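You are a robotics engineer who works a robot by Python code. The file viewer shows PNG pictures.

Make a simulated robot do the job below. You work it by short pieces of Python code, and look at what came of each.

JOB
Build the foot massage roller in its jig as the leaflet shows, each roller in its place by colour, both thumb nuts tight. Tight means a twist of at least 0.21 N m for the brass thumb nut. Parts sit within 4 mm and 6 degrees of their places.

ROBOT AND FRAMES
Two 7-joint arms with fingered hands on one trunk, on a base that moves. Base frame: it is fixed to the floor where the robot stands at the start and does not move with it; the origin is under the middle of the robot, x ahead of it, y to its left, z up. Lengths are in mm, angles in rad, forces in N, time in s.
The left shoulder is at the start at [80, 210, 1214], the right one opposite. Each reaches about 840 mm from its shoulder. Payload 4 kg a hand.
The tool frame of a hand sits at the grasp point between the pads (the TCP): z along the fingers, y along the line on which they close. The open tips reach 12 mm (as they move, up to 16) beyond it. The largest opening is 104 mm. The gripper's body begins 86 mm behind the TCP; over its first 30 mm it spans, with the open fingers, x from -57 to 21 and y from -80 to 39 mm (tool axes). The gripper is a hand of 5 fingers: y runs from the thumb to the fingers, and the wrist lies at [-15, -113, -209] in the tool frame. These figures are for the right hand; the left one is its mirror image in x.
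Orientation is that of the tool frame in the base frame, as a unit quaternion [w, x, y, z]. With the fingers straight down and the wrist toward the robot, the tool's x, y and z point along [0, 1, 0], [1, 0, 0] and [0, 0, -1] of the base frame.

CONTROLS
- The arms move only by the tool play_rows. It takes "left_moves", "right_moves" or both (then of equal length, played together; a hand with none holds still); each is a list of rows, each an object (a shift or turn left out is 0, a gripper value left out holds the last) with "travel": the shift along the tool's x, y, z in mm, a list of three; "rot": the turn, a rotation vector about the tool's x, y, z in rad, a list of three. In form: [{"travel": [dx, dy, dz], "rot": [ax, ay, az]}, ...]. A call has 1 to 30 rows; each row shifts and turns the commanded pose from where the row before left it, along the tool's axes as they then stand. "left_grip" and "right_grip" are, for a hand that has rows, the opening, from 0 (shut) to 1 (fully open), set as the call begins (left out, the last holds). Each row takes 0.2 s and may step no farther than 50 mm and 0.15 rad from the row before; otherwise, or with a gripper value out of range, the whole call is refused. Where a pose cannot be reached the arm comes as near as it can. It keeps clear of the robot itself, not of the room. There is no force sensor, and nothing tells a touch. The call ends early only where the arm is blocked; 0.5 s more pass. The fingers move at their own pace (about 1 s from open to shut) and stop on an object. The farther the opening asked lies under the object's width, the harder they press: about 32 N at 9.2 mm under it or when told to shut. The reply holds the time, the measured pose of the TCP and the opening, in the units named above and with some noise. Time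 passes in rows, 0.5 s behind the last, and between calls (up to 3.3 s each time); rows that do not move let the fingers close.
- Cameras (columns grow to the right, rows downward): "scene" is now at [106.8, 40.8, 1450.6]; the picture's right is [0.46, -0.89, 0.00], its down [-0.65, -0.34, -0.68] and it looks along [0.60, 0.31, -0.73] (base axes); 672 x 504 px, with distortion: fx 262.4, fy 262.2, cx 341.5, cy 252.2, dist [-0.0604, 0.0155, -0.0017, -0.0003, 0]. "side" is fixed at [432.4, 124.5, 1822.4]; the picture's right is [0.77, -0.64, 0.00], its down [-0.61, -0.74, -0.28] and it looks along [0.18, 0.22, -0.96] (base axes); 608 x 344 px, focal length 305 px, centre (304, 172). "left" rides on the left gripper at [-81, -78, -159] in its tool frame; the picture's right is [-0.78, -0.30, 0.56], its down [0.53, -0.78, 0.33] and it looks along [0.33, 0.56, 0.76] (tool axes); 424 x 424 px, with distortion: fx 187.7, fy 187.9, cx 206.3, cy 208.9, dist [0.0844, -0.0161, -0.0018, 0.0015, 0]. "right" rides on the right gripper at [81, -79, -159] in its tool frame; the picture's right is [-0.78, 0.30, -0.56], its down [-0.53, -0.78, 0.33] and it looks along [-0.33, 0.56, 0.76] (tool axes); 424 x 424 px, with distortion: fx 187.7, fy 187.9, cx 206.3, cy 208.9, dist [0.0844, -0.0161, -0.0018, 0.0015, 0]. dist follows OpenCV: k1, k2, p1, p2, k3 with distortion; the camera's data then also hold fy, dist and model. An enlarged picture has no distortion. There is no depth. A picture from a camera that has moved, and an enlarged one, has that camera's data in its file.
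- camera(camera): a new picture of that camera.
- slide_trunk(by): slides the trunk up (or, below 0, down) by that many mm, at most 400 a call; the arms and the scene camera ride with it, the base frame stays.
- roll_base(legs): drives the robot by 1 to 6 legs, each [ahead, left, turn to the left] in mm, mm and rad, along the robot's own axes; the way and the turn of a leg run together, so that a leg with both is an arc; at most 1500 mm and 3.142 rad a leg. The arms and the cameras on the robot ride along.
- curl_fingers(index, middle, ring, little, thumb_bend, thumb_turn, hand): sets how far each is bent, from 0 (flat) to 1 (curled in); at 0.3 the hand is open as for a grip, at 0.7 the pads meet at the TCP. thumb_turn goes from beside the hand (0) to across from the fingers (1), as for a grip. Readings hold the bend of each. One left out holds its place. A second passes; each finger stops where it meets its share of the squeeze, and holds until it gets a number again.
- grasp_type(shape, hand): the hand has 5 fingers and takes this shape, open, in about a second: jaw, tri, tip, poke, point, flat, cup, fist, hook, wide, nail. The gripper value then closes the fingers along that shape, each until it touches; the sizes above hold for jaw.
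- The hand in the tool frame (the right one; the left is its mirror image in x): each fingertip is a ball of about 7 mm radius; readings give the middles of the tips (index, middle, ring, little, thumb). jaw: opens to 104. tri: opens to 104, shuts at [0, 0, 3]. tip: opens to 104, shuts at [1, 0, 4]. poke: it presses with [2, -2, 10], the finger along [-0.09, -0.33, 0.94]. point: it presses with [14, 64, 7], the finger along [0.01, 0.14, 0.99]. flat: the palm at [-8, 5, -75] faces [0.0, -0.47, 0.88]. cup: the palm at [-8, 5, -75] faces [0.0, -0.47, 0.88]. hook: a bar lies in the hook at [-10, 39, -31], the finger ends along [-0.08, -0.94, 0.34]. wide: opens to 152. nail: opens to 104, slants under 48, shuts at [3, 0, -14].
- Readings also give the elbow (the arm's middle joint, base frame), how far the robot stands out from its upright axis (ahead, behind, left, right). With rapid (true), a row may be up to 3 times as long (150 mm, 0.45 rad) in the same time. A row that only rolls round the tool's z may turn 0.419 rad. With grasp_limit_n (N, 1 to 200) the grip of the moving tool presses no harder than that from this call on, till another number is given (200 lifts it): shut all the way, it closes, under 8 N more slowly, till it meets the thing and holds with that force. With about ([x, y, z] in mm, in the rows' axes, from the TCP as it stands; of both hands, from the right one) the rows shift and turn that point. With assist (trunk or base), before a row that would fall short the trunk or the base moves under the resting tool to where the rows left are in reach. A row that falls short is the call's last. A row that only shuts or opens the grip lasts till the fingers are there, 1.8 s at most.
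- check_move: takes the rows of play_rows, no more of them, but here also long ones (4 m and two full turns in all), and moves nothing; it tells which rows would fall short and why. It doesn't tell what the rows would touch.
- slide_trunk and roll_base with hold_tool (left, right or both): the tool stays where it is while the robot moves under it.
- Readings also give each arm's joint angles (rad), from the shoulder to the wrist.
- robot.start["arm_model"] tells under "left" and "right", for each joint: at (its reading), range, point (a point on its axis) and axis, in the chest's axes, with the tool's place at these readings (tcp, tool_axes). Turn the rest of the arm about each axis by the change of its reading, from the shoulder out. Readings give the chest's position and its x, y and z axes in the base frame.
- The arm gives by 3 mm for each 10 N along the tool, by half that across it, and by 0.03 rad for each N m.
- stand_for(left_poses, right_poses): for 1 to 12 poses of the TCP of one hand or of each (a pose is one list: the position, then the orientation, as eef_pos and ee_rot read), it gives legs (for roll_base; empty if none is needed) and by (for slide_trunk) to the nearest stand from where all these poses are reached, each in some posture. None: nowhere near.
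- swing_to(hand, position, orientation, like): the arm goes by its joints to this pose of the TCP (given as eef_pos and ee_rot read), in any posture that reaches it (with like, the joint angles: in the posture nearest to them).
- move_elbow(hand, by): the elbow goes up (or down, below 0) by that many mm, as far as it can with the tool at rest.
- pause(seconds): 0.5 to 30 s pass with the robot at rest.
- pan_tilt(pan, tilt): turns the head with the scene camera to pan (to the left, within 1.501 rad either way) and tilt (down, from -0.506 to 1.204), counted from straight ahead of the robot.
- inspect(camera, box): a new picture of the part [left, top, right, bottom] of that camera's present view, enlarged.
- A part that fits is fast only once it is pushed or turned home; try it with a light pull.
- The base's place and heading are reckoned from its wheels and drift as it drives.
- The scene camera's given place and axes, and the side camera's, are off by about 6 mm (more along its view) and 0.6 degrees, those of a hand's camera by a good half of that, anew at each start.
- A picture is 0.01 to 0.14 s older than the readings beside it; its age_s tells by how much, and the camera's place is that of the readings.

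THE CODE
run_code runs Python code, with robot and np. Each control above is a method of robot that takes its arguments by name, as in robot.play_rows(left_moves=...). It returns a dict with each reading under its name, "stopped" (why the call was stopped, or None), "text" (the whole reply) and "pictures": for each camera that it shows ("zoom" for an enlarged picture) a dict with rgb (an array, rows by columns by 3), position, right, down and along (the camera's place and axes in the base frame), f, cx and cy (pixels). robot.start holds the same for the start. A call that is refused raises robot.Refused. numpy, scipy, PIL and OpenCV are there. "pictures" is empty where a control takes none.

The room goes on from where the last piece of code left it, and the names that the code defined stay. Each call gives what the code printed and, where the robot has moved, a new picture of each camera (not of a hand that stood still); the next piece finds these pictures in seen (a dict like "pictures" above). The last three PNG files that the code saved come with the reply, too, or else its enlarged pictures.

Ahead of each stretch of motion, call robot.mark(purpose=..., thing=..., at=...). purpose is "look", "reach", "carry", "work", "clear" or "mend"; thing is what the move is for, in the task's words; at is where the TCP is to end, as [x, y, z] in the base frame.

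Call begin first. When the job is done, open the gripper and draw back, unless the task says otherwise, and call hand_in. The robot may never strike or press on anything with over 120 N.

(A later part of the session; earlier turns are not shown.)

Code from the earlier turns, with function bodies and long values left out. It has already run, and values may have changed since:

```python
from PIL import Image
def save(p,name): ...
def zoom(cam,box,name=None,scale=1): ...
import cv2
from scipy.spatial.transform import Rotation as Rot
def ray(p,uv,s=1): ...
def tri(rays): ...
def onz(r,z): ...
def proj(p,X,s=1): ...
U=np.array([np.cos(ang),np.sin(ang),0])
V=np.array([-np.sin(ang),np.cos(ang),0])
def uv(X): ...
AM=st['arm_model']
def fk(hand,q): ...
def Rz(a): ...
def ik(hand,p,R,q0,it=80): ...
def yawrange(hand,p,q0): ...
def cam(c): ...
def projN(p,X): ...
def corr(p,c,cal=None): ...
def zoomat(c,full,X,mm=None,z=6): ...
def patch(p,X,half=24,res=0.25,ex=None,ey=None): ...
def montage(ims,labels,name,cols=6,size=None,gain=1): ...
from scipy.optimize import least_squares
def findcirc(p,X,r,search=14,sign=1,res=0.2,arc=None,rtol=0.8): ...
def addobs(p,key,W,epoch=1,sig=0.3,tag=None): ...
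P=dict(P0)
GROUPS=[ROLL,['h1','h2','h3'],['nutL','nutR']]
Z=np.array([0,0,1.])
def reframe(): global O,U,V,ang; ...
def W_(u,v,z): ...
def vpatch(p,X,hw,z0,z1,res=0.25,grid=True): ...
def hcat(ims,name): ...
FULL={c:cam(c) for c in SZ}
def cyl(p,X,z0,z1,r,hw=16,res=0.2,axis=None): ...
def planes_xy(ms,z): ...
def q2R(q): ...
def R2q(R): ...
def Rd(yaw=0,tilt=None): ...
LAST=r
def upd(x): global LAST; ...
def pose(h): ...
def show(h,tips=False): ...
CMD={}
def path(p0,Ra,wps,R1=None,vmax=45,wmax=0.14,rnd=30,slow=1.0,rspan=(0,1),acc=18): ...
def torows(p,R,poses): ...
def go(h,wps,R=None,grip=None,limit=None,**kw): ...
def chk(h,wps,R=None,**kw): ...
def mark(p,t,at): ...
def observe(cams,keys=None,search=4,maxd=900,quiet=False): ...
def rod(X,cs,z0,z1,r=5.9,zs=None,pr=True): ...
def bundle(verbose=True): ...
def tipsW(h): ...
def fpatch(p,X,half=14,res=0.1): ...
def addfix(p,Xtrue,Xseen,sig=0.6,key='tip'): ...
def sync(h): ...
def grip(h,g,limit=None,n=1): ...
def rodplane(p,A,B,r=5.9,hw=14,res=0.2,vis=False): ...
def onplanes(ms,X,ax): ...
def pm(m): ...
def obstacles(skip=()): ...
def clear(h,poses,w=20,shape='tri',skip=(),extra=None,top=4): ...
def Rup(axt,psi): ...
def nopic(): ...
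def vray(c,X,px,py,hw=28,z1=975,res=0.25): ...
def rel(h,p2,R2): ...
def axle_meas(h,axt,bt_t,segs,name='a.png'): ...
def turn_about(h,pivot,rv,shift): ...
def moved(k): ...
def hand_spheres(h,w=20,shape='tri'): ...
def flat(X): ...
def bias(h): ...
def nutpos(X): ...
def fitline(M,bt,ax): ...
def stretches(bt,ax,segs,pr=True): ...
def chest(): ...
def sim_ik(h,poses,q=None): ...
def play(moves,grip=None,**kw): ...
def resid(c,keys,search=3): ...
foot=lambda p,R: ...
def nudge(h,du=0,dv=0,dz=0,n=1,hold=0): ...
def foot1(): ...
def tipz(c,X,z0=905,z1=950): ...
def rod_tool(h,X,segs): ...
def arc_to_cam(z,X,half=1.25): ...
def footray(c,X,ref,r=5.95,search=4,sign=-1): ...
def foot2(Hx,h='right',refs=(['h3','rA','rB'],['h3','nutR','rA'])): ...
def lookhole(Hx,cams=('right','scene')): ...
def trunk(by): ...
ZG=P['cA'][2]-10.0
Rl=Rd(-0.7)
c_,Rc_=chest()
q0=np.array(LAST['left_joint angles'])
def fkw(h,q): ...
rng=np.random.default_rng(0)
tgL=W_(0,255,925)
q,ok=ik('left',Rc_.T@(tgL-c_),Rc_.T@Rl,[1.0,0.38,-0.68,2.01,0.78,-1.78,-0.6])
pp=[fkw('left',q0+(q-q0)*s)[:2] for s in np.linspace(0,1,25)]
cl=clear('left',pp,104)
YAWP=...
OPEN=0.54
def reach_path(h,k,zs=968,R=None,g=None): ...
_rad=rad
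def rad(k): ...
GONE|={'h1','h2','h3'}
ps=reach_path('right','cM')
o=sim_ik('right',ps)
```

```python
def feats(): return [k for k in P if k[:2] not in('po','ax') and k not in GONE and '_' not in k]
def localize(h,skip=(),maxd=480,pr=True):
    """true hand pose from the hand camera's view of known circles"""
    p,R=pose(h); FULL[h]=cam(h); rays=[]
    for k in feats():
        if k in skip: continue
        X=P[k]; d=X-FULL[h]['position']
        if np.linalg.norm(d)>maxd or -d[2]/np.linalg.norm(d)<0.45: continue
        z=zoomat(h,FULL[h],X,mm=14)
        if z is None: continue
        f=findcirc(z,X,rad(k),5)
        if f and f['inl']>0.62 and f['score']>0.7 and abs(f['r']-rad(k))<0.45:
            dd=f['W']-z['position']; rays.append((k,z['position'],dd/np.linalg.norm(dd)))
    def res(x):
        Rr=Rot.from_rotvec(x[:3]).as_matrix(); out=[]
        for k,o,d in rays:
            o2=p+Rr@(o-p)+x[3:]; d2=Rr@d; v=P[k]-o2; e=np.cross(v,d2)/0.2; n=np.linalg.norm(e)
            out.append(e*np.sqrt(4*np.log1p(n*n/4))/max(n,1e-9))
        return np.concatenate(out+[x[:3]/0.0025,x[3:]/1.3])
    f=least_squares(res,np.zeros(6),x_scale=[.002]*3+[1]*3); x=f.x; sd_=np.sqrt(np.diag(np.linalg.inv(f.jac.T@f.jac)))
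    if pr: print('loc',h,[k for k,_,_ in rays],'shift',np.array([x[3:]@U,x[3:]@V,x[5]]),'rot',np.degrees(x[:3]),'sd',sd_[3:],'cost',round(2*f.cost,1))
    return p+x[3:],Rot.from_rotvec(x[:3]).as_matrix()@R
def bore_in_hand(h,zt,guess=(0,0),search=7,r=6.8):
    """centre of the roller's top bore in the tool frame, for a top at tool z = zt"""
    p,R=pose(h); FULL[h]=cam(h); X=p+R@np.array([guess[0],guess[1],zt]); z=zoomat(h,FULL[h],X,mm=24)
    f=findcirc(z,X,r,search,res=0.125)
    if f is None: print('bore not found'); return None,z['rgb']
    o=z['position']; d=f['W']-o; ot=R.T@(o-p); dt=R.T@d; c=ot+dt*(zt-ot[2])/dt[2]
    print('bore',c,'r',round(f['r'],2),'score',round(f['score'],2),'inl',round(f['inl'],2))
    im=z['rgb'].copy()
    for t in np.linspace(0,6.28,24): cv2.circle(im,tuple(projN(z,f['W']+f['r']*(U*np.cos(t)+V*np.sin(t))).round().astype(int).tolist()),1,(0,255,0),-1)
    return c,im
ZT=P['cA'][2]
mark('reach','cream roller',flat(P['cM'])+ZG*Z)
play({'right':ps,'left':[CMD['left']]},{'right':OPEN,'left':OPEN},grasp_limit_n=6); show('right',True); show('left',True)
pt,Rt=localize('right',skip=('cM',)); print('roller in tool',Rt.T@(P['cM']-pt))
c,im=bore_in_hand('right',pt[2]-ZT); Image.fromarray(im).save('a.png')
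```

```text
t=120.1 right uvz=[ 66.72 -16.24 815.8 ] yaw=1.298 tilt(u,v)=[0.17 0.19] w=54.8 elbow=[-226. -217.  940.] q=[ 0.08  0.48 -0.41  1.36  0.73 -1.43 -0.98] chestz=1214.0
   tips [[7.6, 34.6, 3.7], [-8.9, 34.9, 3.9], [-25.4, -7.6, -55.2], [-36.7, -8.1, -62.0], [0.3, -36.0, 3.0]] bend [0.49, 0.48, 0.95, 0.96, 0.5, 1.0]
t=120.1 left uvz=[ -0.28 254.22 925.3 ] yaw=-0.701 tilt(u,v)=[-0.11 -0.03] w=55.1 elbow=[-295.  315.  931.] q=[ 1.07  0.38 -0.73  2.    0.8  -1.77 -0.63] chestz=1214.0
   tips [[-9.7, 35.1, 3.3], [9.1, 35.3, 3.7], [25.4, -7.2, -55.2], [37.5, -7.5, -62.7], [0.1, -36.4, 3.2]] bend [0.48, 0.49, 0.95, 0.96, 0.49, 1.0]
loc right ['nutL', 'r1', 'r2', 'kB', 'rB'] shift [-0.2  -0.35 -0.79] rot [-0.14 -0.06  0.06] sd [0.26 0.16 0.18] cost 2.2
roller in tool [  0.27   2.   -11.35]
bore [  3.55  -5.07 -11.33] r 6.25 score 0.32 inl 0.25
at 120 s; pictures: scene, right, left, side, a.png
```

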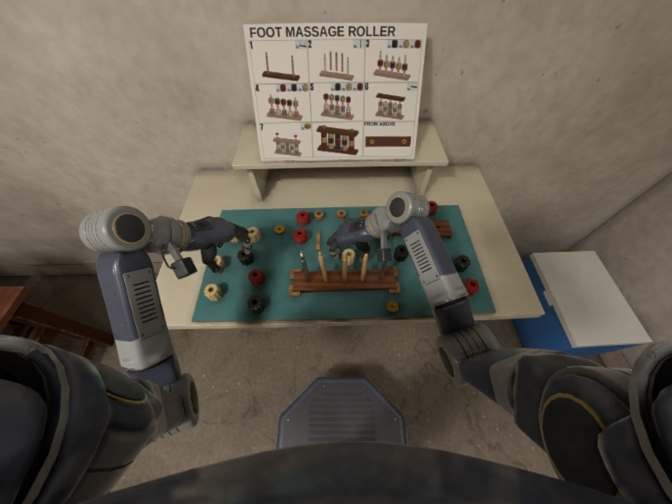

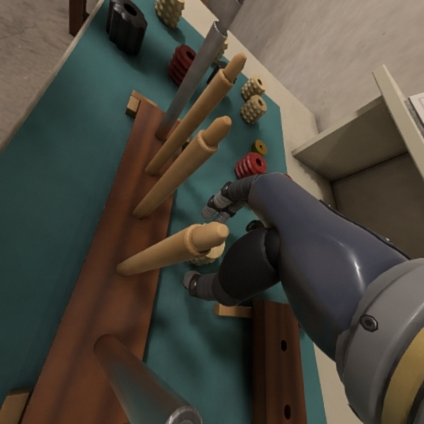

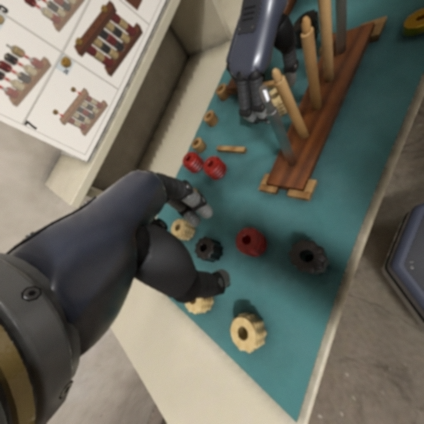

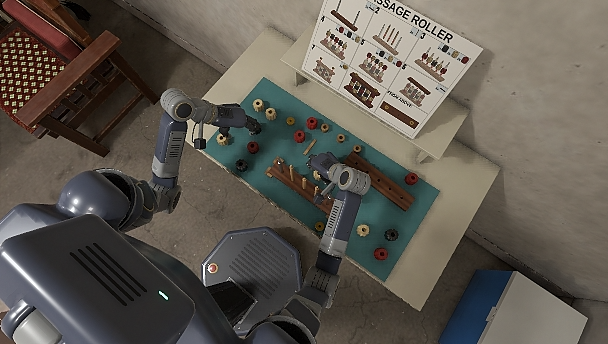

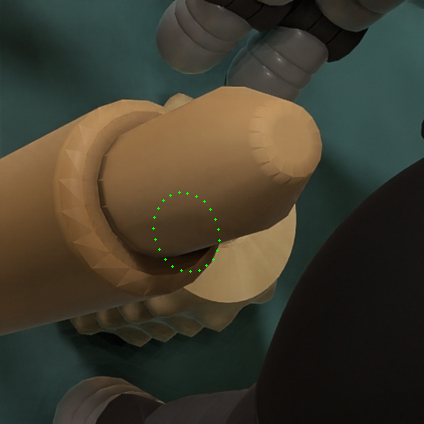

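```python
SLOT={'postL':(0,96,947.),'a1':(0,48,931.),'a2':(0,0,931.),'a3':(0,-48,931.),'postR':(0,-96,947.)}
YAWS={'right':0.6,'left':-0.6}
def roller_spheres(ct): return np.array([[ct[0]+9*np.cos(t),ct[1]+9*np.sin(t),ct[2]+dz,11] for t in np.linspace(0,6.28,7)[:-1] for dz in (11,25)])
def carry_path(h,slot,ct,tip=None,gap=7,R=None,via=None):
    c0,Rc=CMD[h]; R=Rd(YAWS[h]) if R is None else R
    tip=W_(*SLOT[slot]) if tip is None else tip
    tg=tip+(gap+36)*Z-R@ct; d=np.linalg.norm(flat(tg-c0)); e=flat(tg-c0)/d
    zc=947+12+36+ct[2]   # TCP height that takes the roller over the posts
    z1=zc if d<130 else max(c0[2]+75,zc-(d-90)*0.55)
    wp=[np.r_[c0[:2],z1]]+([np.r_[(tg-e*min(60,d/2))[:2],zc+3]] if d>130 else [])+[np.r_[tg[:2],max(zc,tg[2]+12)],tg]
    Lt=z1-c0[2]+d+25
    return path(c0,Rc,wp,R,rspan=(min(0.6,(60 if d>130 else 120)/Lt),0.92),vmax=45,acc=15,slow=1.8,rnd=24)
grip('right',0,6); show('right',True)
ct=np.array([0.3,0.5,-11.3]); GONE.add('cM')
ps=carry_path('right','a3',ct); print(len(ps),clear('right',ps,40,skip=('table',),extra=roller_spheres(ct)))
mark('carry','cream roller',W_(0,-48,872))
play({'right':ps}); show('right',True)
pt,Rt=localize('right')
c,im=bore_in_hand('right',-11.3)
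print('bore world',uv(pt+Rt@c),'bottom',uv(pt+Rt@(c+[0,0,36])))
ims=[im]
for cc in ['right','scene','left']:
    FULL[cc]=cam(cc); z=zoomat(cc,FULL[cc],W_(0,-48,940),mm=55)
    if z is not None: ims.append(vpatch(z,W_(0,-48,0),30,890,995)[0])
hcat(ims,'a.png')
```

```text
t=121.8 right uvz=[ 66.7  -15.93 815.9 ] yaw=1.298 tilt(u,v)=[0.17 0.19] w=31.8 elbow=[-226. -217.  940.] q=[ 0.08  0.48 -0.41  1.36  0.73 -1.43 -0.98] chestz=1214.0
   tips [[8.4, 21.0, 4.1], [-9.1, 21.5, 3.7], [-24.7, -6.8, -59.5], [-36.2, -6.8, -65.7], [0.7, -25.9, 3.4]] bend [0.59, 0.58, 0.98, 0.99, 0.57, 1.0]
14 [('a3', (7.2, 13, [-4.0, 8.0, 14.0])), ('base', (19.1, 0, [9.0, 0.0, 14.0])), ('postR', (23.1, 13, [-4.0, -7.0, 14.0])), ('a2', (27.5, 13, [5.0, 8.0, 14.0]))]
t=125.1 right uvz=[ -0.45 -46.87 961.2 ] yaw=0.601 tilt(u,v)=[0.23 0.12] w=32.3 elbow=[-247. -214.  929.] q=[ 0.07  0.4  -0.42  2.08  0.32 -1.78 -0.08] chestz=1213.7
   tips [[8.4, 21.0, 4.1], [-9.1, 21.5, 3.7], [-24.9, -5.0, -65.6], [-36.9, -4.9, -70.0], [0.7, -25.9, 3.4]] bend [0.59, 0.58, 1.0, 1.0, 0.56, 1.0]
loc right ['nutL', 'nutR', 'r4', 'cD', 'kA', 'kB', 'rA', 'rB', 'rC', 'kR', 'cR', 'HB1', 'HB3'] shift [-0.03  0.83  0.7 ] rot [ 0.01 -0.06  0.09] sd [0.15 0.19 0.13] cost 2.5
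bore [ -2.81  -3.03 -11.3 ] r 6.64 score 0.88 inl 0.88
bore world [ -1.45 -50.09 973.19] bottom [ -1.27 -50.02 937.19]
at 125 s; pictures: scene, right, side, a.png
```

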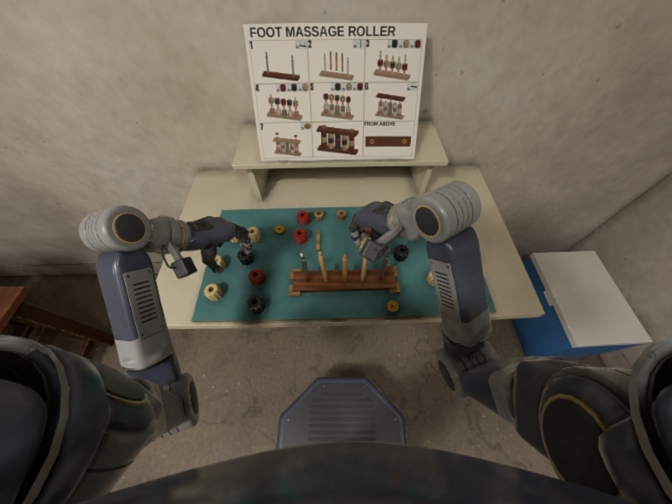

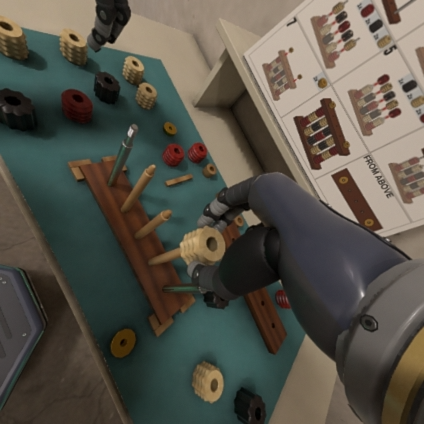

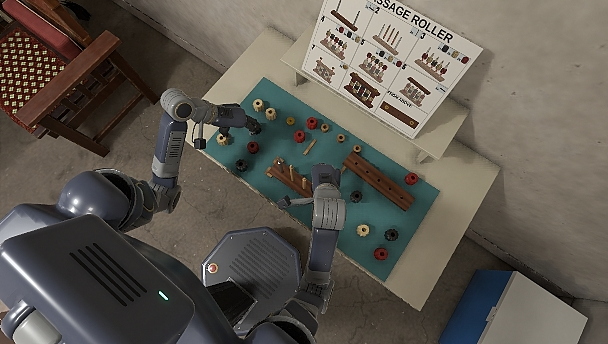

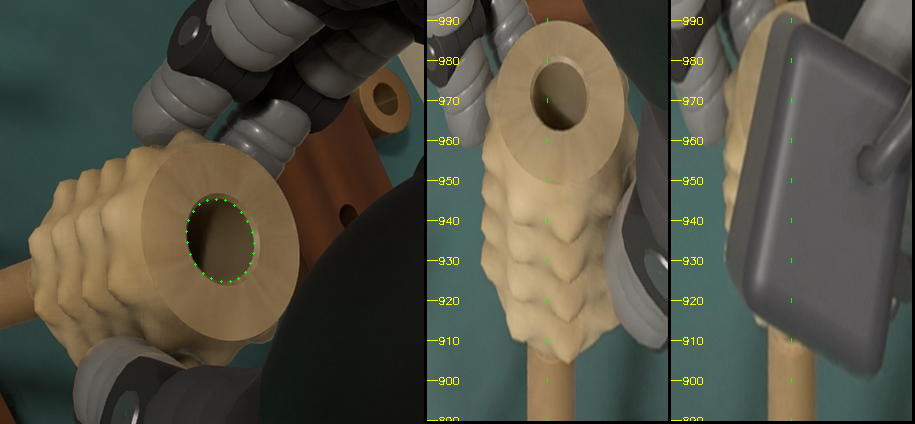

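```python
def descend_path(h,shift,zend,zstep=(0,3,7,12,18,25,33),end_shift=None,R=None):
    a,b=CMD[h]; R=b if R is None else R; tot=a[2]-zend; zs=[z_ for z_ in zstep if z_<tot-3]
    while zs[-1]<tot-1e-6:
        rem=tot-zs[-1]; zs.append(zs[-1]+(rem if rem<=7 else min(16,max(6,rem*0.55))))
    es=np.zeros(3) if end_shift is None else end_shift
    return [(a+shift-z_*Z+es*np.clip((z_-20)/25,0,1),R) for z_ in zs]
bw=pt+Rt@(c+[0,0,36]); sh=flat(W_(0,-48,0)-bw); print(sh@U,sh@V)
mark('work','cream roller onto the axle',W_(0,-48,872))
ps=descend_path('right',sh,872); print(len(ps),clear('right',ps,40,skip=('table','a3')))
play({'right':ps}); show('right',True)
c2,im=bore_in_hand('right',-11.3)
def rowview(extra=[],cams=('scene',)):
    ims=list(extra)
    for cc in cams:
        FULL[cc]=cam(cc); z=zoomat(cc,FULL[cc],W_(0,0,880),mm=105)
        if z is not None: ims.append(z['rgb'])
    hcat(ims,'a.png')
rowview([im])
```

```text
1.267257839659157 2.0190123713451076
12 [('postR', (6.1, 11, [-30.0, -7.0, -57.0])), ('a2', (15.5, 11, [9.0, 38.0, -61.0])), ('base', (54.5, 11, [0.0, -27.0, 3.0])), ('a1', (57.0, 9, [9.0, 44.0, -48.0]))]
t=127.7 right uvz=[  1.16 -46.26 870.3 ] yaw=0.601 tilt(u,v)=[0.23 0.12] w=32.3 elbow=[-322. -207.  909.] q=[ 0.11  0.14 -0.44  1.96  0.23 -1.46 -0.23] chestz=1213.7
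   tips [[8.4, 21.0, 4.1], [-9.1, 21.5, 3.7], [-24.9, -5.0, -65.6], [-36.9, -4.9, -70.0], [0.7, -25.9, 3.4]] bend [0.59, 0.58, 1.0, 1.0, 0.56, 1.0]
bore [ -1.8   -2.15 -11.3 ] r 7.45 score 0.53 inl 0.5
at 128 s; pictures: scene, right, side, a.png
```

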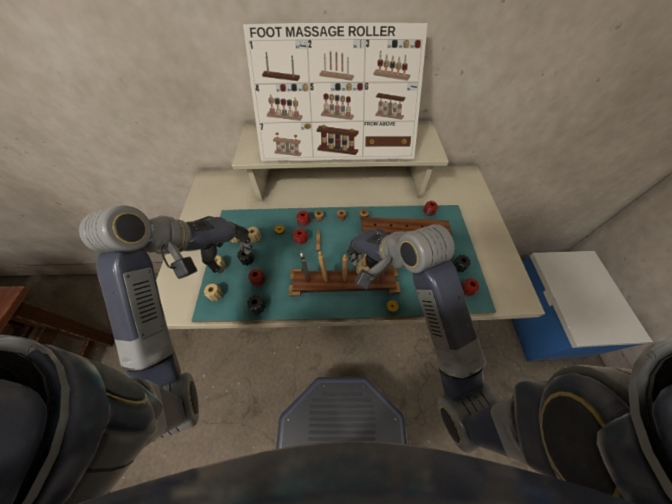

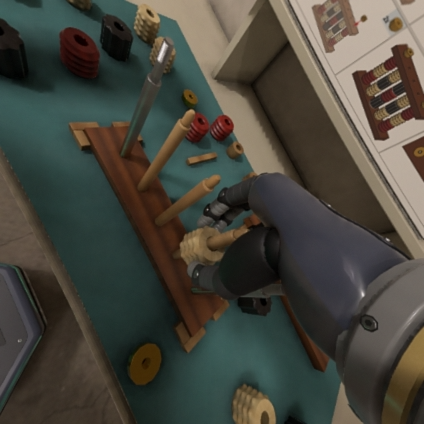

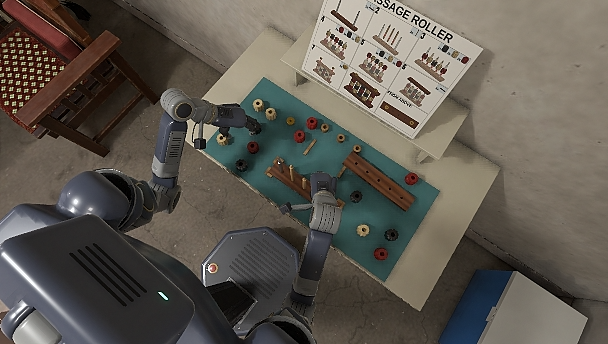

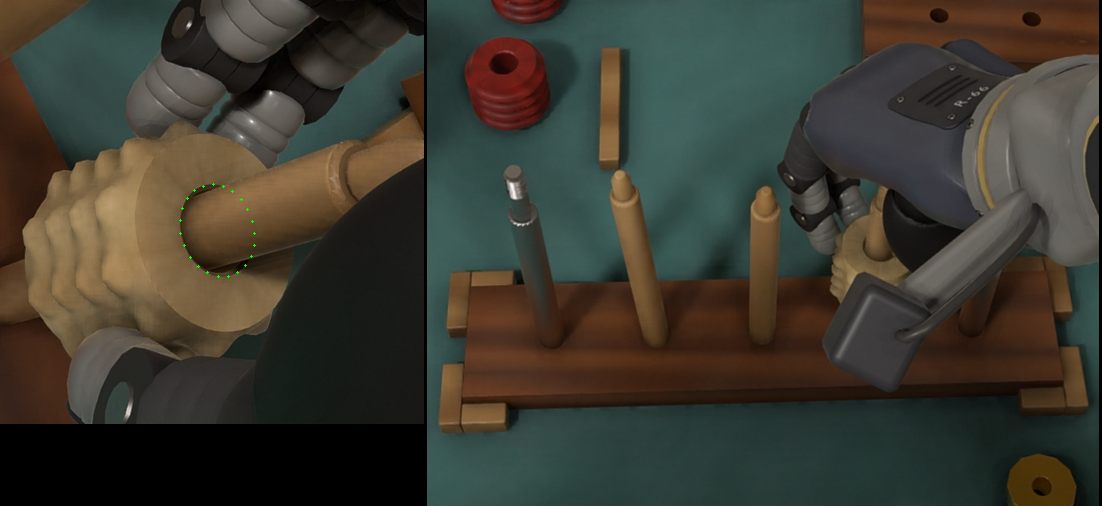

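```python
STACK={k:0 for k in SLOT}
_obs=obstacles
def obstacles(skip=()):
    o=_obs(skip)
    for k,n in STACK.items():
        if n and 'st_'+k not in skip: o['st_'+k]=(SLOT[k][0],SLOT[k][1],807+36*n,20.5)
    return o
def hover_path(h,k,hz=62):
    c0,Rc=CMD[h]; g=flat(P[k])+(ZG+hz)*Z; R=Rd(YAWP[k]); zs=968
    d=np.linalg.norm(flat(g-c0)); e=flat(g-c0)/d
    wp=[np.r_[c0[:2],zs+14],np.r_[(c0+e*min(d*0.6,110))[:2],zs+6]]+([np.r_[g[:2],zs-15]] if d<190 else [])+[g]
    L0=zs-c0[2]; Lt=L0+d+60
    return path(c0,Rc,wp,R,rspan=(L0/Lt,0.9),vmax=46,acc=18,slow=1.3,rnd=28)
def pick_path(h,k):
    c0,Rc=CMD[h]; g=flat(P[k])+ZG*Z; R=Rd(YAWP[k]); d=np.linalg.norm(flat(g-c0))
    return path(c0,Rc,([np.r_[g[:2],ZG+55]] if d>3 else [])+[g],R,rspan=(0,0.6),vmax=35,acc=16,slow=2.0,rnd=25)
def armgap(pl,pr):
    n=max(len(pl),len(pr)); pl=pl+[pl[-1]]*(n-len(pl)); pr=pr+[pr[-1]]*(n-len(pr)); sl=hand_spheres('left',56);sr=hand_spheres('right',56); m=1e9
    for (p1,R1),(p2,R2) in zip(pl,pr):
        a=p1+sl[:,:3]@R1.T;b=p2+sr[:,:3]@R2.T; m=min(m,(np.linalg.norm(a[:,None]-b[None],axis=2)-sl[:,3][:,None]-sr[:,3][None]).min())
    return round(m)
def other(h): return 'left' if h=='right' else 'right'
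def release(h,slot,thing):
    mark('clear',thing,CMD[h][0]); grip(h,OPEN); STACK[slot]+=1
CT={}
def check_pick(h,k):
    show(h); pt,Rt=localize(h,skip=(k,)); t=Rt.T@(P[k]-pt); print('roller in tool',t)
    c,im=bore_in_hand(h,t[2],t[:2],search=5); CT[h]=t.copy(); return im
NAME={'r':'red roller','c':'cream roller','k':'black roller'}
def swap(h,slot,knext,k2):
    """h has let go on slot and leaves for knext; the other hand goes down on k2"""
    g=other(h); mv={h:hover_path(h,knext) if isinstance(knext,str) else knext,g:pick_path(g,k2)}
    c1=clear(h,mv[h],56,skip=('table',slot,'st_'+slot),top=3); c2=clear(g,mv[g],56,skip=('table',k2),top=3); gap=armgap(mv['left'],mv['right'])
    ok=all(x[1] for hh in mv for x in sim_ik(hh,mv[hh])); print(c1,c2,'gap',gap,'ik',ok)
    assert c1[0][1][0]>1.5 and c2[0][1][0]>4 and gap>25
    mark('reach',NAME[k2[0]],mv[g][-1][0]); play(mv); return check_pick(g,k2)
release('right','a3','cream roller')
im=swap('right','a3','kM','rA'); show('right')
rowview([im])
```

```text
[('postR', (6.1, 0, [-30.0, -7.0, -57.0])), ('a2', (18.5, 1, [9.0, 35.0, 3.0])), ('kM', (42.4, 8, [0.0, -35.0, 3.0]))] [('kB', (27.6, 5, [-0.0, -44.0, -15.0])), ('kA', (30.6, 5, [34.0, 12.0, -60.0])), ('cD', (46.6, 5, [-0.0, -49.0, -24.0]))] gap 195 ik True
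t=132.2 left uvz=[ 10.34 232.99 815.7 ] yaw=-0.701 tilt(u,v)=[-0.11 -0.03] w=55.1 elbow=[-339.  246.  914.] q=[ 1.09  0.1  -0.77  1.82  0.6  -1.5  -0.9 ] chestz=1214.1
loc left ['cD', 'rB', 'cC'] shift [-0.72  1.66  0.99] rot [ 0.   -0.02  0.04] sd [0.18 0.3  0.29] cost 2.7
roller in tool [-0.55  2.01 -9.56]
bore [-0.58  2.01 -9.56] r 6.73 score 0.86 inl 0.82
t=132.2 right uvz=[  77.97 -161.67  877.6 ] yaw=0.800 tilt(u,v)=[0.17 0.3 ] w=55.8 elbow=[-251. -240.  932.] q=[ 0.34  0.41 -0.26  1.65  0.6  -1.59 -0.75] chestz=1214.1
at 132 s; pictures: scene, right, left, side, a.png
```

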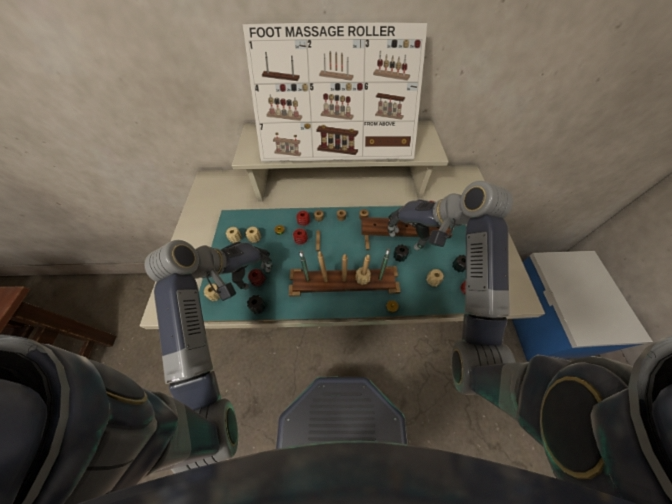

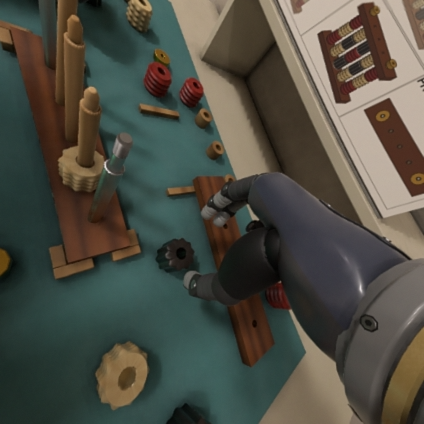

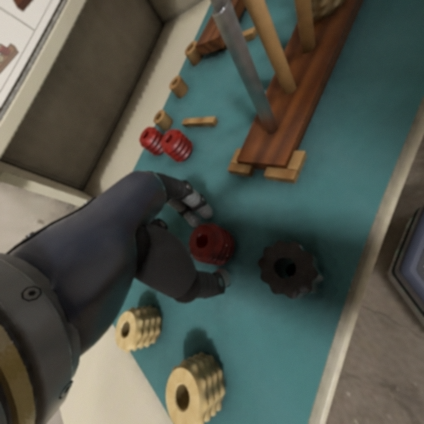

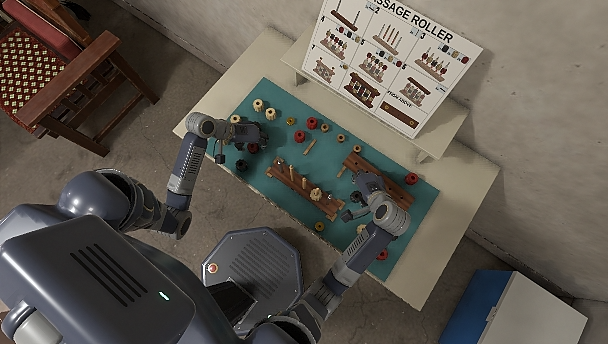

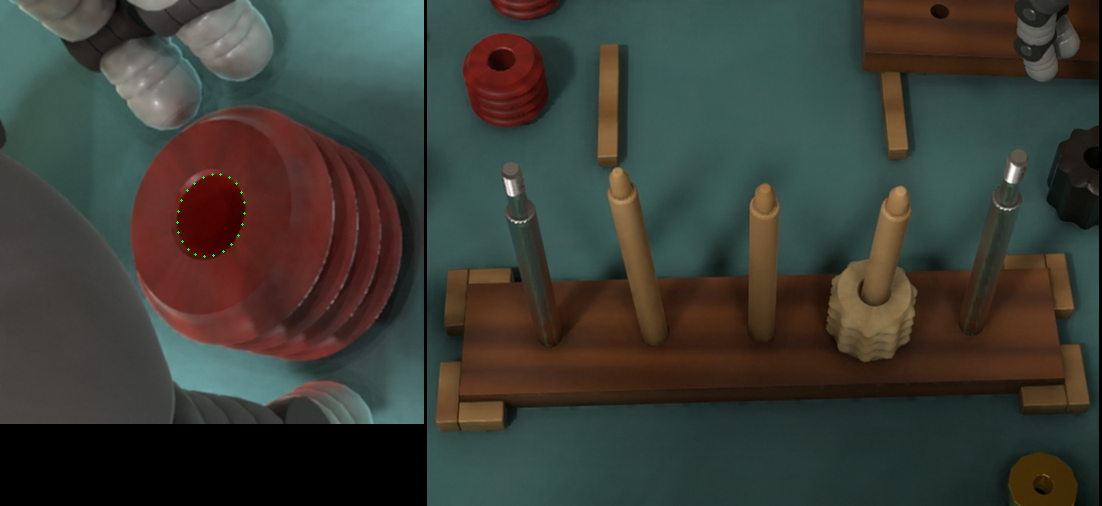

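```python
def tips_on(im,z,h):
    for X in tipsW(h)[[0,1,4]]: cv2.circle(im,tuple(projN(z,X).round().astype(int).tolist()),3,(0,128,255),1)
def hover_meas(h,slot,tip=None,zt=None,loc=None):
    zt=CT[h][2] if zt is None else zt
    pt,Rt=localize(h) if loc is None else loc; c,im=bore_in_hand(h,zt)
    p,R=pose(h); tips_on(im,zoomat(h,FULL[h],p+R@np.array([0,0,zt]),mm=24),h)
    tip=W_(*SLOT[slot]) if tip is None else tip
    bw=pt+Rt@(c+[0,0,36]); sh=flat(tip-bw); print('bottom',uv(bw),'shift',round(sh@U,2),round(sh@V,2))
    ims=[im]; p_err=p-pt
    z=zoomat(h,FULL[h],tip+10*Z,mm=55); ims.append(vpatch(z,tip+p_err,30,tip[2]-41,tip[2]+64)[0])
    for cc in ['scene',other(h)]:
        FULL[cc]=cam(cc); z=zoomat(cc,FULL[cc],tip+10*Z,mm=55)
        if z is not None: ims.append(vpatch(z,tip,30,tip[2]-41,tip[2]+64)[0])
    hcat(ims,'a.png'); return sh
def carry(h,k,slot,tip=None,ps=None):
    grip(h,0,6); show(h,True); GONE.add(k)
    ct=np.array([0,-1.0,CT[h][2]]) if h not in CT0 else np.r_[CT0[h],CT[h][2]]
    ps=carry_path(h,slot,ct,tip) if ps is None else ps
    cl=clear(h,ps,40,skip=('table',),extra=roller_spheres(ct),top=3); gap=armgap(*([ps,[CMD['right']]] if h=='left' else [[CMD['left']],ps])); print(len(ps),cl,'gap',gap)
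    assert cl[0][1][0]>3.5 and gap>25
    mark('carry',NAME[k[0]],W_(SLOT[slot][0],SLOT[slot][1],880))
    play({h:ps}); show(h,True)
    return hover_meas(h,slot,tip)
CT0={'right':np.array([-1.5,-2.0])}
sh=carry('left','rA','postL')
```

```text
t=133.9 left uvz=[ 10.37 233.09 815.6 ] yaw=-0.701 tilt(u,v)=[-0.11 -0.03] w=33.4 elbow=[-339.  246.  914.] q=[ 1.09  0.1  -0.77  1.81  0.6  -1.5  -0.9 ] chestz=1214.1
   tips [[-9.8, 22.3, 4.3], [9.1, 23.2, 3.5], [24.5, -6.3, -59.2], [35.6, -7.5, -65.6], [0.0, -25.3, 3.2]] bend [0.58, 0.58, 0.98, 0.98, 0.56, 1.0]
10 [('postL', (6.3, 9, [-4.0, 7.0, 15.0])), ('a1', (31.8, 9, [-4.0, 7.0, 15.0])), ('kB', (32.2, 0, [-0.0, -32.0, -6.0]))] gap 186
t=136.4 left uvz=[  0.32  94.34 981.6 ] yaw=-0.601 tilt(u,v)=[-0.19  0.18] w=33.1 elbow=[-208.  317.  958.] q=[ 0.56  0.58 -0.87  2.14  0.56 -1.78  0.14] chestz=1214.5
   tips [[-9.2, 21.7, 3.5], [8.5, 23.1, 3.7], [25.4, -5.1, -64.8], [37.4, -6.1, -71.3], [0.0, -25.3, 3.2]] bend [0.58, 0.58, 1.0, 1.0, 0.56, 1.0]
loc left ['kM', 'r1', 'cA', 'cB', 'kA', 'kB', 'rC', 'cR', 'cC', 'HB2'] shift [-0.04  1.09 -0.21] rot [-0.02  0.02  0.01] sd [0.21 0.27 0.17] cost 1.5
bore [ 0.57 -1.46 -9.56] r 6.78 score 0.9 inl 0.92
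bottom [ -0.7   96.8  954.96] shift 0.7 -0.8
at 136 s; pictures: scene, left, side, a.png
```

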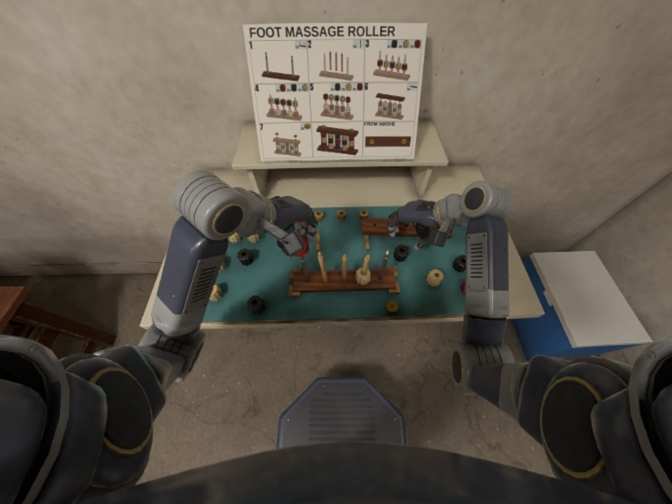

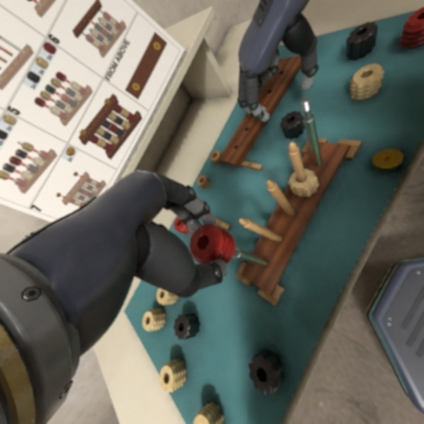

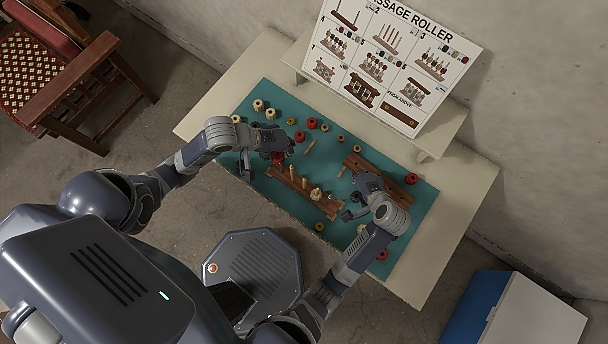

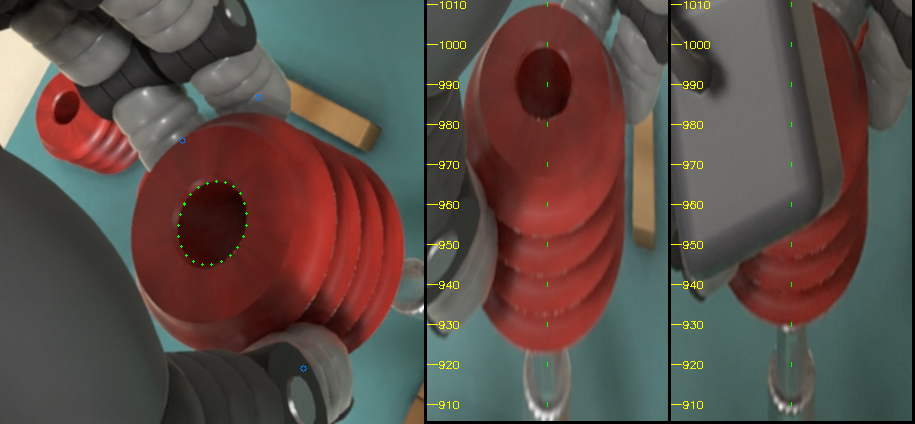

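```python
def handcrop(h):
    p,R=pose(h); FULL[h]=cam(h); z=zoomat(h,FULL[h],p+R@np.array([0,0,2.]),mm=30)
    side=p+R@np.array([12*(1 if h=='right' else -1),-9,12.]); return z,projN(z,side),z['f']/190
def slipped(A,B):
    (za,ca,s),(zb,cb,_)=A,B; r=int(9*s); m=int(7*s)
    ga=np.pad(za['rgb'].astype(np.float32),((99,99),(99,99),(0,0)),'edge');gb=np.pad(zb['rgb'].astype(np.float32),((99,99),(99,99),(0,0)),'edge')
    x,y=(ca+99).astype(int);x2,y2=(cb+99).astype(int)
    res=cv2.matchTemplate(gb[y2-r-m:y2+r+m,x2-r-m:x2+r+m],ga[y-r:y+r,x-r:x+r],cv2.TM_CCOEFF_NORMED); i,j=np.unravel_index(res.argmax(),res.shape)
    return round(float(np.hypot(i-m,j-m)/s),1),round(float(res.max()),2)
def lower(h,k,slot,sh,end_shift=None):
    n=STACK[slot]; zrest=807+36*(n+1)+CT[h][2]+0.8; zend=max(zrest,SLOT[slot][2]-60)
    A=handcrop(h); ps=descend_path(h,sh,zend+bias(h)[2]*0.5,end_shift=end_shift); cl=clear(h,ps,40,skip=('table',slot,'st_'+slot),top=2); print('to',zend,cl)
    assert cl[0][1][0]>1.5
    mark('work',NAME[k[0]]+' onto its axle',ps[-1][0]); play({h:ps}); show(h,True)
    B=handcrop(h); s=slipped(A,B); print('slip',s)
    if s[0]>3.5 or s[1]<0.5 or abs(bias(h)[2])>4.5:
        rowview([A[0]['rgb'],B[0]['rgb']]); raise RuntimeError('look first')
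    return B[0]['rgb']
CT0['left']=np.array([0.5,-1.5])
i1=lower('left','rA','postL',sh)
release('left','postL','red roller')
im=swap('left','postL','cD','kM'); show('left')
rowview([cv2.resize(i1,(250,250)),cv2.resize(im,(250,250))])
```

```text
to 887.0 [('a1', (7.2, 7, [-9.0, 27.0, 3.0])), ('a2', (54.5, 11, [-9.0, 44.0, -48.0]))]
t=139.3 left uvz=[  2.76  95.35 885.9 ] yaw=-0.604 tilt(u,v)=[-0.04  0.11] w=33.1 elbow=[-304.  273.  919.] q=[ 0.76  0.21 -1.03  2.04  0.33 -1.5  -0.16] chestz=1214.6
   tips [[-9.2, 21.7, 3.5], [8.5, 23.1, 3.7], [25.4, -5.1, -64.8], [37.4, -6.1, -71.3], [0.0, -25.3, 3.2]] bend [0.58, 0.58, 1.0, 1.0, 0.56, 1.0]
slip (2.9, 0.61)
[('a1', (9.0, 0, [-9.0, 35.0, 3.0])), ('cD', (42.4, 9, [-0.0, -35.0, 3.0])), ('cC', (53.9, 9, [9.0, 35.0, 3.0]))] [('rail', (16.3, 3, [-9.0, 44.0, -12.0])), ('cR', (35.3, 3, [0.0, -49.0, -24.0])), ('base', (47.7, 3, [0.0, -35.0, 3.0]))] gap 175 ik True
t=143.8 right uvz=[  76.21 -161.3   815.5 ] yaw=0.798 tilt(u,v)=[0.17 0.3 ] w=55.8 elbow=[-277. -227.  925.] q=[ 0.34  0.32 -0.26  1.54  0.58 -1.42 -0.86] chestz=1214.2
loc right ['r4', 'r5', 'HB2', 'HB3'] shift [-0.34  0.22 -0.39] rot [-0.01  0.01  0.02] sd [0.28 0.3  0.34] cost 0.3
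roller in tool [ -0.85  -1.12 -11.17]
bore [ -0.64  -1.34 -11.17] r 6.75 score 0.94 inl 0.85
t=143.8 left uvz=[-31.03 338.91 878.9 ] yaw=-0.701 tilt(u,v)=[0.18 0.18] w=55.9 elbow=[-327.  297.  921.] q=[ 1.33  0.29 -0.67  1.87  0.83 -1.8  -1.01] chestz=1214.2
at 144 s; pictures: scene, right, left, side, a.png
```

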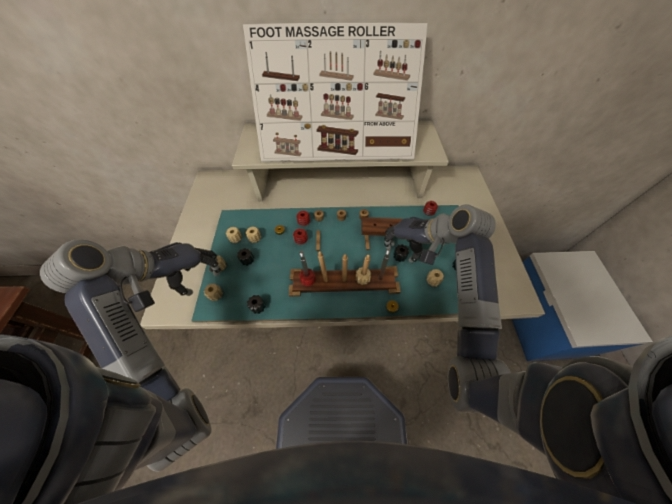

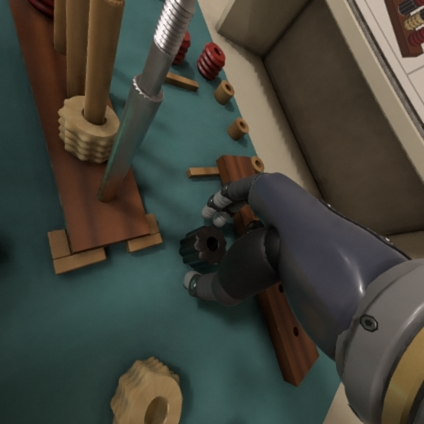

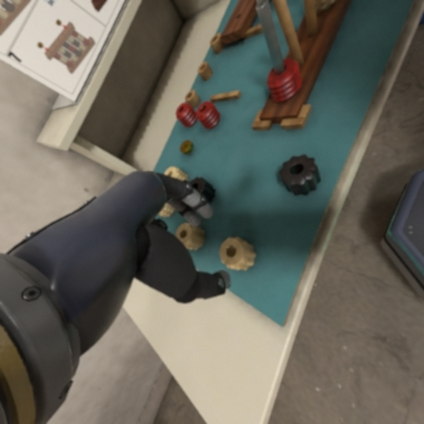

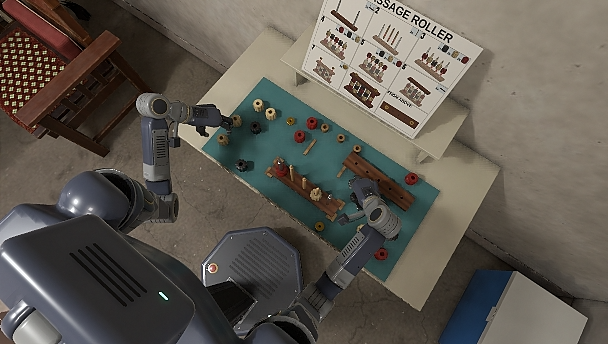

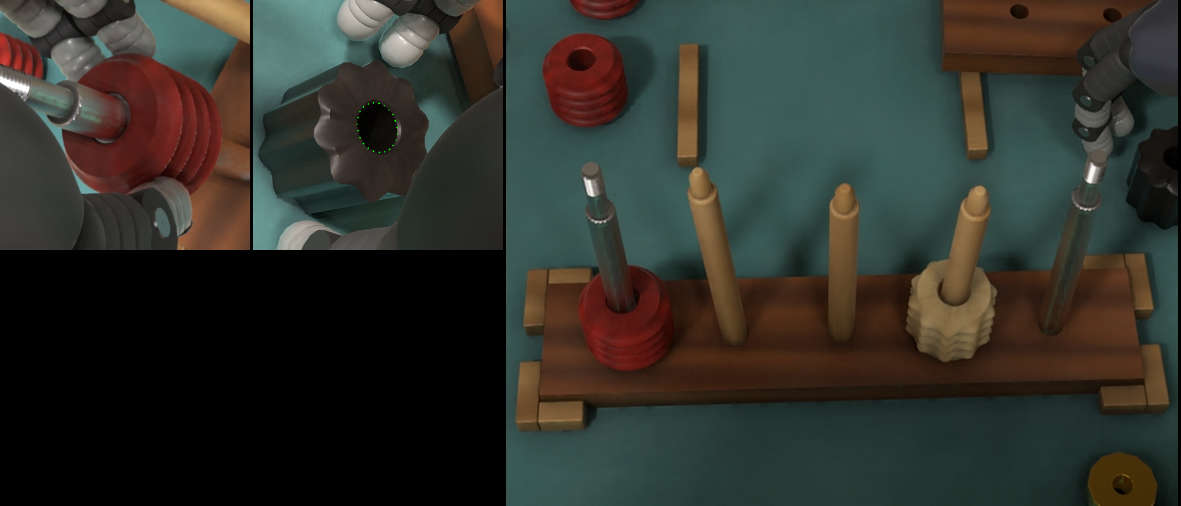

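```python
sh=carry('right','kM','a2')
```

```text
t=145.3 right uvz=[  76.21 -161.3   815.5 ] yaw=0.798 tilt(u,v)=[0.17 0.3 ] w=33.1 elbow=[-277. -227.  925.] q=[ 0.34  0.32 -0.26  1.54  0.58 -1.42 -0.86] chestz=1214.2
   tips [[9.4, 21.6, 4.0], [-8.8, 22.8, 4.4], [-24.9, -7.1, -56.8], [-36.3, -8.0, -62.9], [0.3, -26.1, 3.0]] bend [0.59, 0.58, 0.96, 0.97, 0.56, 1.0]
11 [('a2', (7.2, 10, [-10.0, -2.0, 14.0])), ('postR', (16.5, 5, [3.0, -10.0, 14.0])), ('rail', (27.2, 0, [-9.0, 32.0, -5.0]))] gap 254
t=148.6 right uvz=[  1.33   4.8  962.2 ] yaw=0.599 tilt(u,v)=[0.13 0.19] w=32.7 elbow=[-226. -202.  939.] q=[-0.06  0.46 -0.48  2.    0.25 -1.75  0.07] chestz=1214.4
   tips [[9.8, 20.0, 4.1], [-7.4, 21.5, 3.7], [-24.8, -3.8, -64.5], [-37.2, -6.6, -70.8], [-0.5, -26.2, 3.0]] bend [0.6, 0.58, 1.0, 1.0, 0.56, 1.0]
loc right ['nutL', 'r3', 'cB', 'cD', 'kA', 'kB', 'rB', 'rC', 'cC'] shift [ 0.42 -0.35  0.36] rot [-0.06 -0.01 -0.02] sd [0.3  0.24 0.24] cost 1.4
bore [ -3.33  -2.55 -11.17] r 6.68 score 0.88 inl 0.86
bottom [  1.57   0.32 937.72] shift -1.57 -0.32
at 149 s; pictures: scene, right, side, a.png
```

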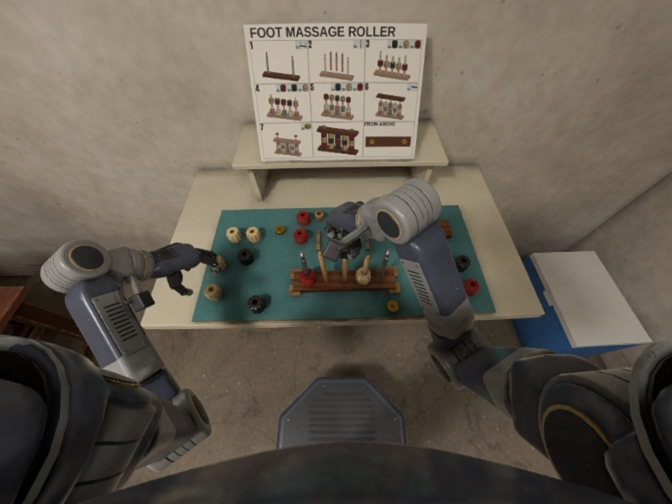

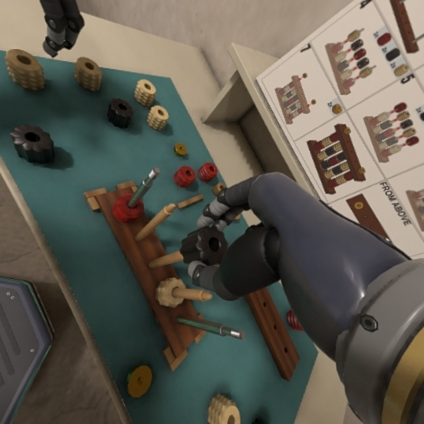

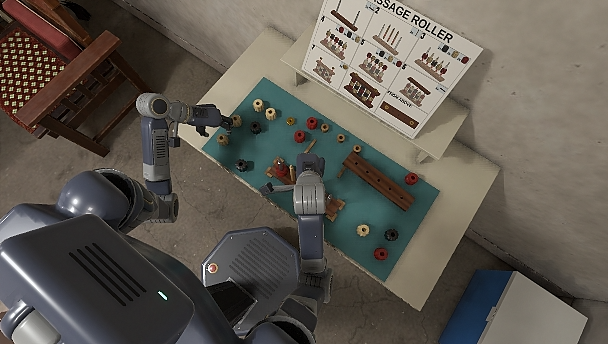

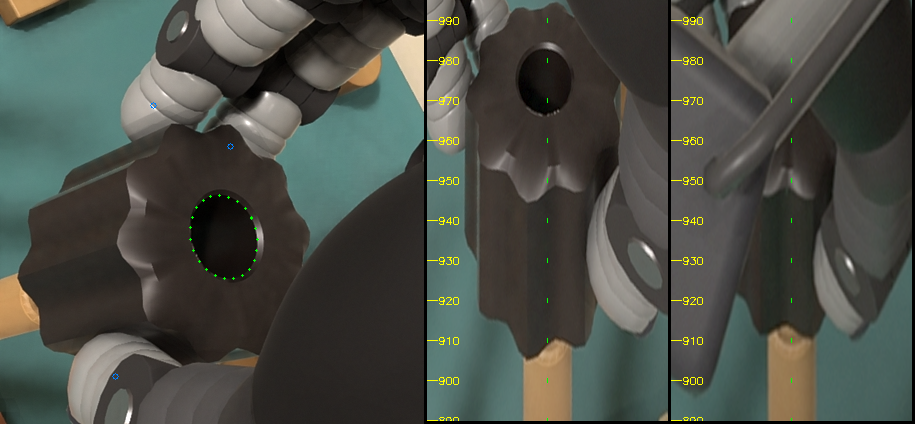

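```python
CT0['right']=np.array([-2.5,-2.5])
i1=lower('right','kM','a2',sh)
release('right','a2','black roller')
print(robot.check_move(left_moves=torows(*CMD['left'],pick_path('left','cD')))['text'][:120])
im=swap('right','a2','rE','cD'); show('right')
def axle_tip(slot,cams):
    X=W_(SLOT[slot][0],SLOT[slot][1],801); lo=36*STACK[slot]+22; A=[[1e-3,0],[0,1e-3]];b=[0,0]
    for c in cams:
        FULL[c]=cam(c); d=np.zeros(3)
        if c in('left','right'): d=pose(c)[0]-localize(c,pr=False)[0]
        M=stretches(X+d,Z,{c:[(min(lo+8,85),110)]})
        for m in M:
            if abs(m['r']-5.95)<0.25 and m['rms']<0.1: A.append(np.array([m['ex']@U,m['ex']@V])*m['mid']);b.append(m['off'])
    s=np.linalg.lstsq(np.array(A,float),np.array(b,float),rcond=None)[0]; tip=X+130*(Z+s[0]*U+s[1]*V); print(slot,'tilt',s.round(3).tolist(),'tip',uv(tip)); return tip
tip1=axle_tip('a1',['scene','left','right','side'])
rowview([cv2.resize(i1,(250,250)),cv2.resize(im,(250,250))])
```

```text
to 871.0 [('a3', (5.7, 11, [-30.0, -7.0, -57.0])), ('a1', (13.0, 11, [9.0, 38.0, -61.0]))]
t=151.3 right uvz=[ -0.84   2.47 869.3 ] yaw=0.599 tilt(u,v)=[0.04 0.25] w=32.9 elbow=[-304. -209.  920.] q=[-0.01  0.2  -0.51  1.91  0.15 -1.43 -0.05] chestz=1214.4
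   tips [[9.8, 20.0, 4.1], [-9.1, 21.4, 4.2], [-24.8, -3.8, -64.5], [-37.2, -6.6, -70.8], [0.1, -26.3, 2.9]] bend [0.6, 0.59, 1.0, 1.0, 0.56, 1.0]
slip (3.4, 0.62)
every row is in reach
left fingertips at the last pose, as now bent (base frame): [[499.0, 600.0, 812.0], [507.0, 616.0,
[('postR', (6.0, 5, [9.0, 35.0, 3.0])), ('a3', (11.3, 0, [-30.0, -7.0, -57.0])), ('a1', (16.8, 0, [9.0, 40.0, -5.0]))] [('cC', (26.2, 3, [9.0, 49.0, -20.0])), ('kA', (47.8, 3, [9.0, 49.0, -20.0])), ('kB', (75.3, 3, [-9.0, 44.0, -12.0]))] gap 248 ik True
t=156.4 left uvz=[-31.55 339.26 817.9 ] yaw=-0.698 tilt(u,v)=[0. 0.] w=55.9 elbow=[-338.  262.  915.] q=[ 1.35  0.17 -0.67  1.75  0.74 -1.68 -1.2 ] chestz=1213.8
loc left ['kA', 'kB'] shift [-1.79  0.37  0.36] rot [ 0.   -0.02  0.01] sd [0.37 0.26 0.45] cost 2.3
roller in tool [ 2.73  2.53 -8.06]
bore [ 2.57  2.65 -8.06] r 6.73 score 0.66 inl 0.69
t=156.4 right uvz=[ -33.89 -327.46  874.  ] yaw=0.897 tilt(u,v)=[0. 0.] w=56.2 elbow=[-284. -254.  928.] q=[ 0.74  0.35 -0.04  1.71  0.73 -1.99 -1.31] chestz=1213.8
scene (30, 110) {'off': -3.917, 'sl': -0.056, 'r': 5.936, 'rms': 0.04} [ 0.09 -1.  ]
side (30, 110) {'off': -0.026, 'sl': -0.002, 'r': 5.94, 'rms': 0.032} [ 0.69 -0.72]
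a1 tilt [0.065, 0.062] tip [  8.4   56.09 931.  ]
at 156 s; pictures: scene, right, left, side, a.png
```

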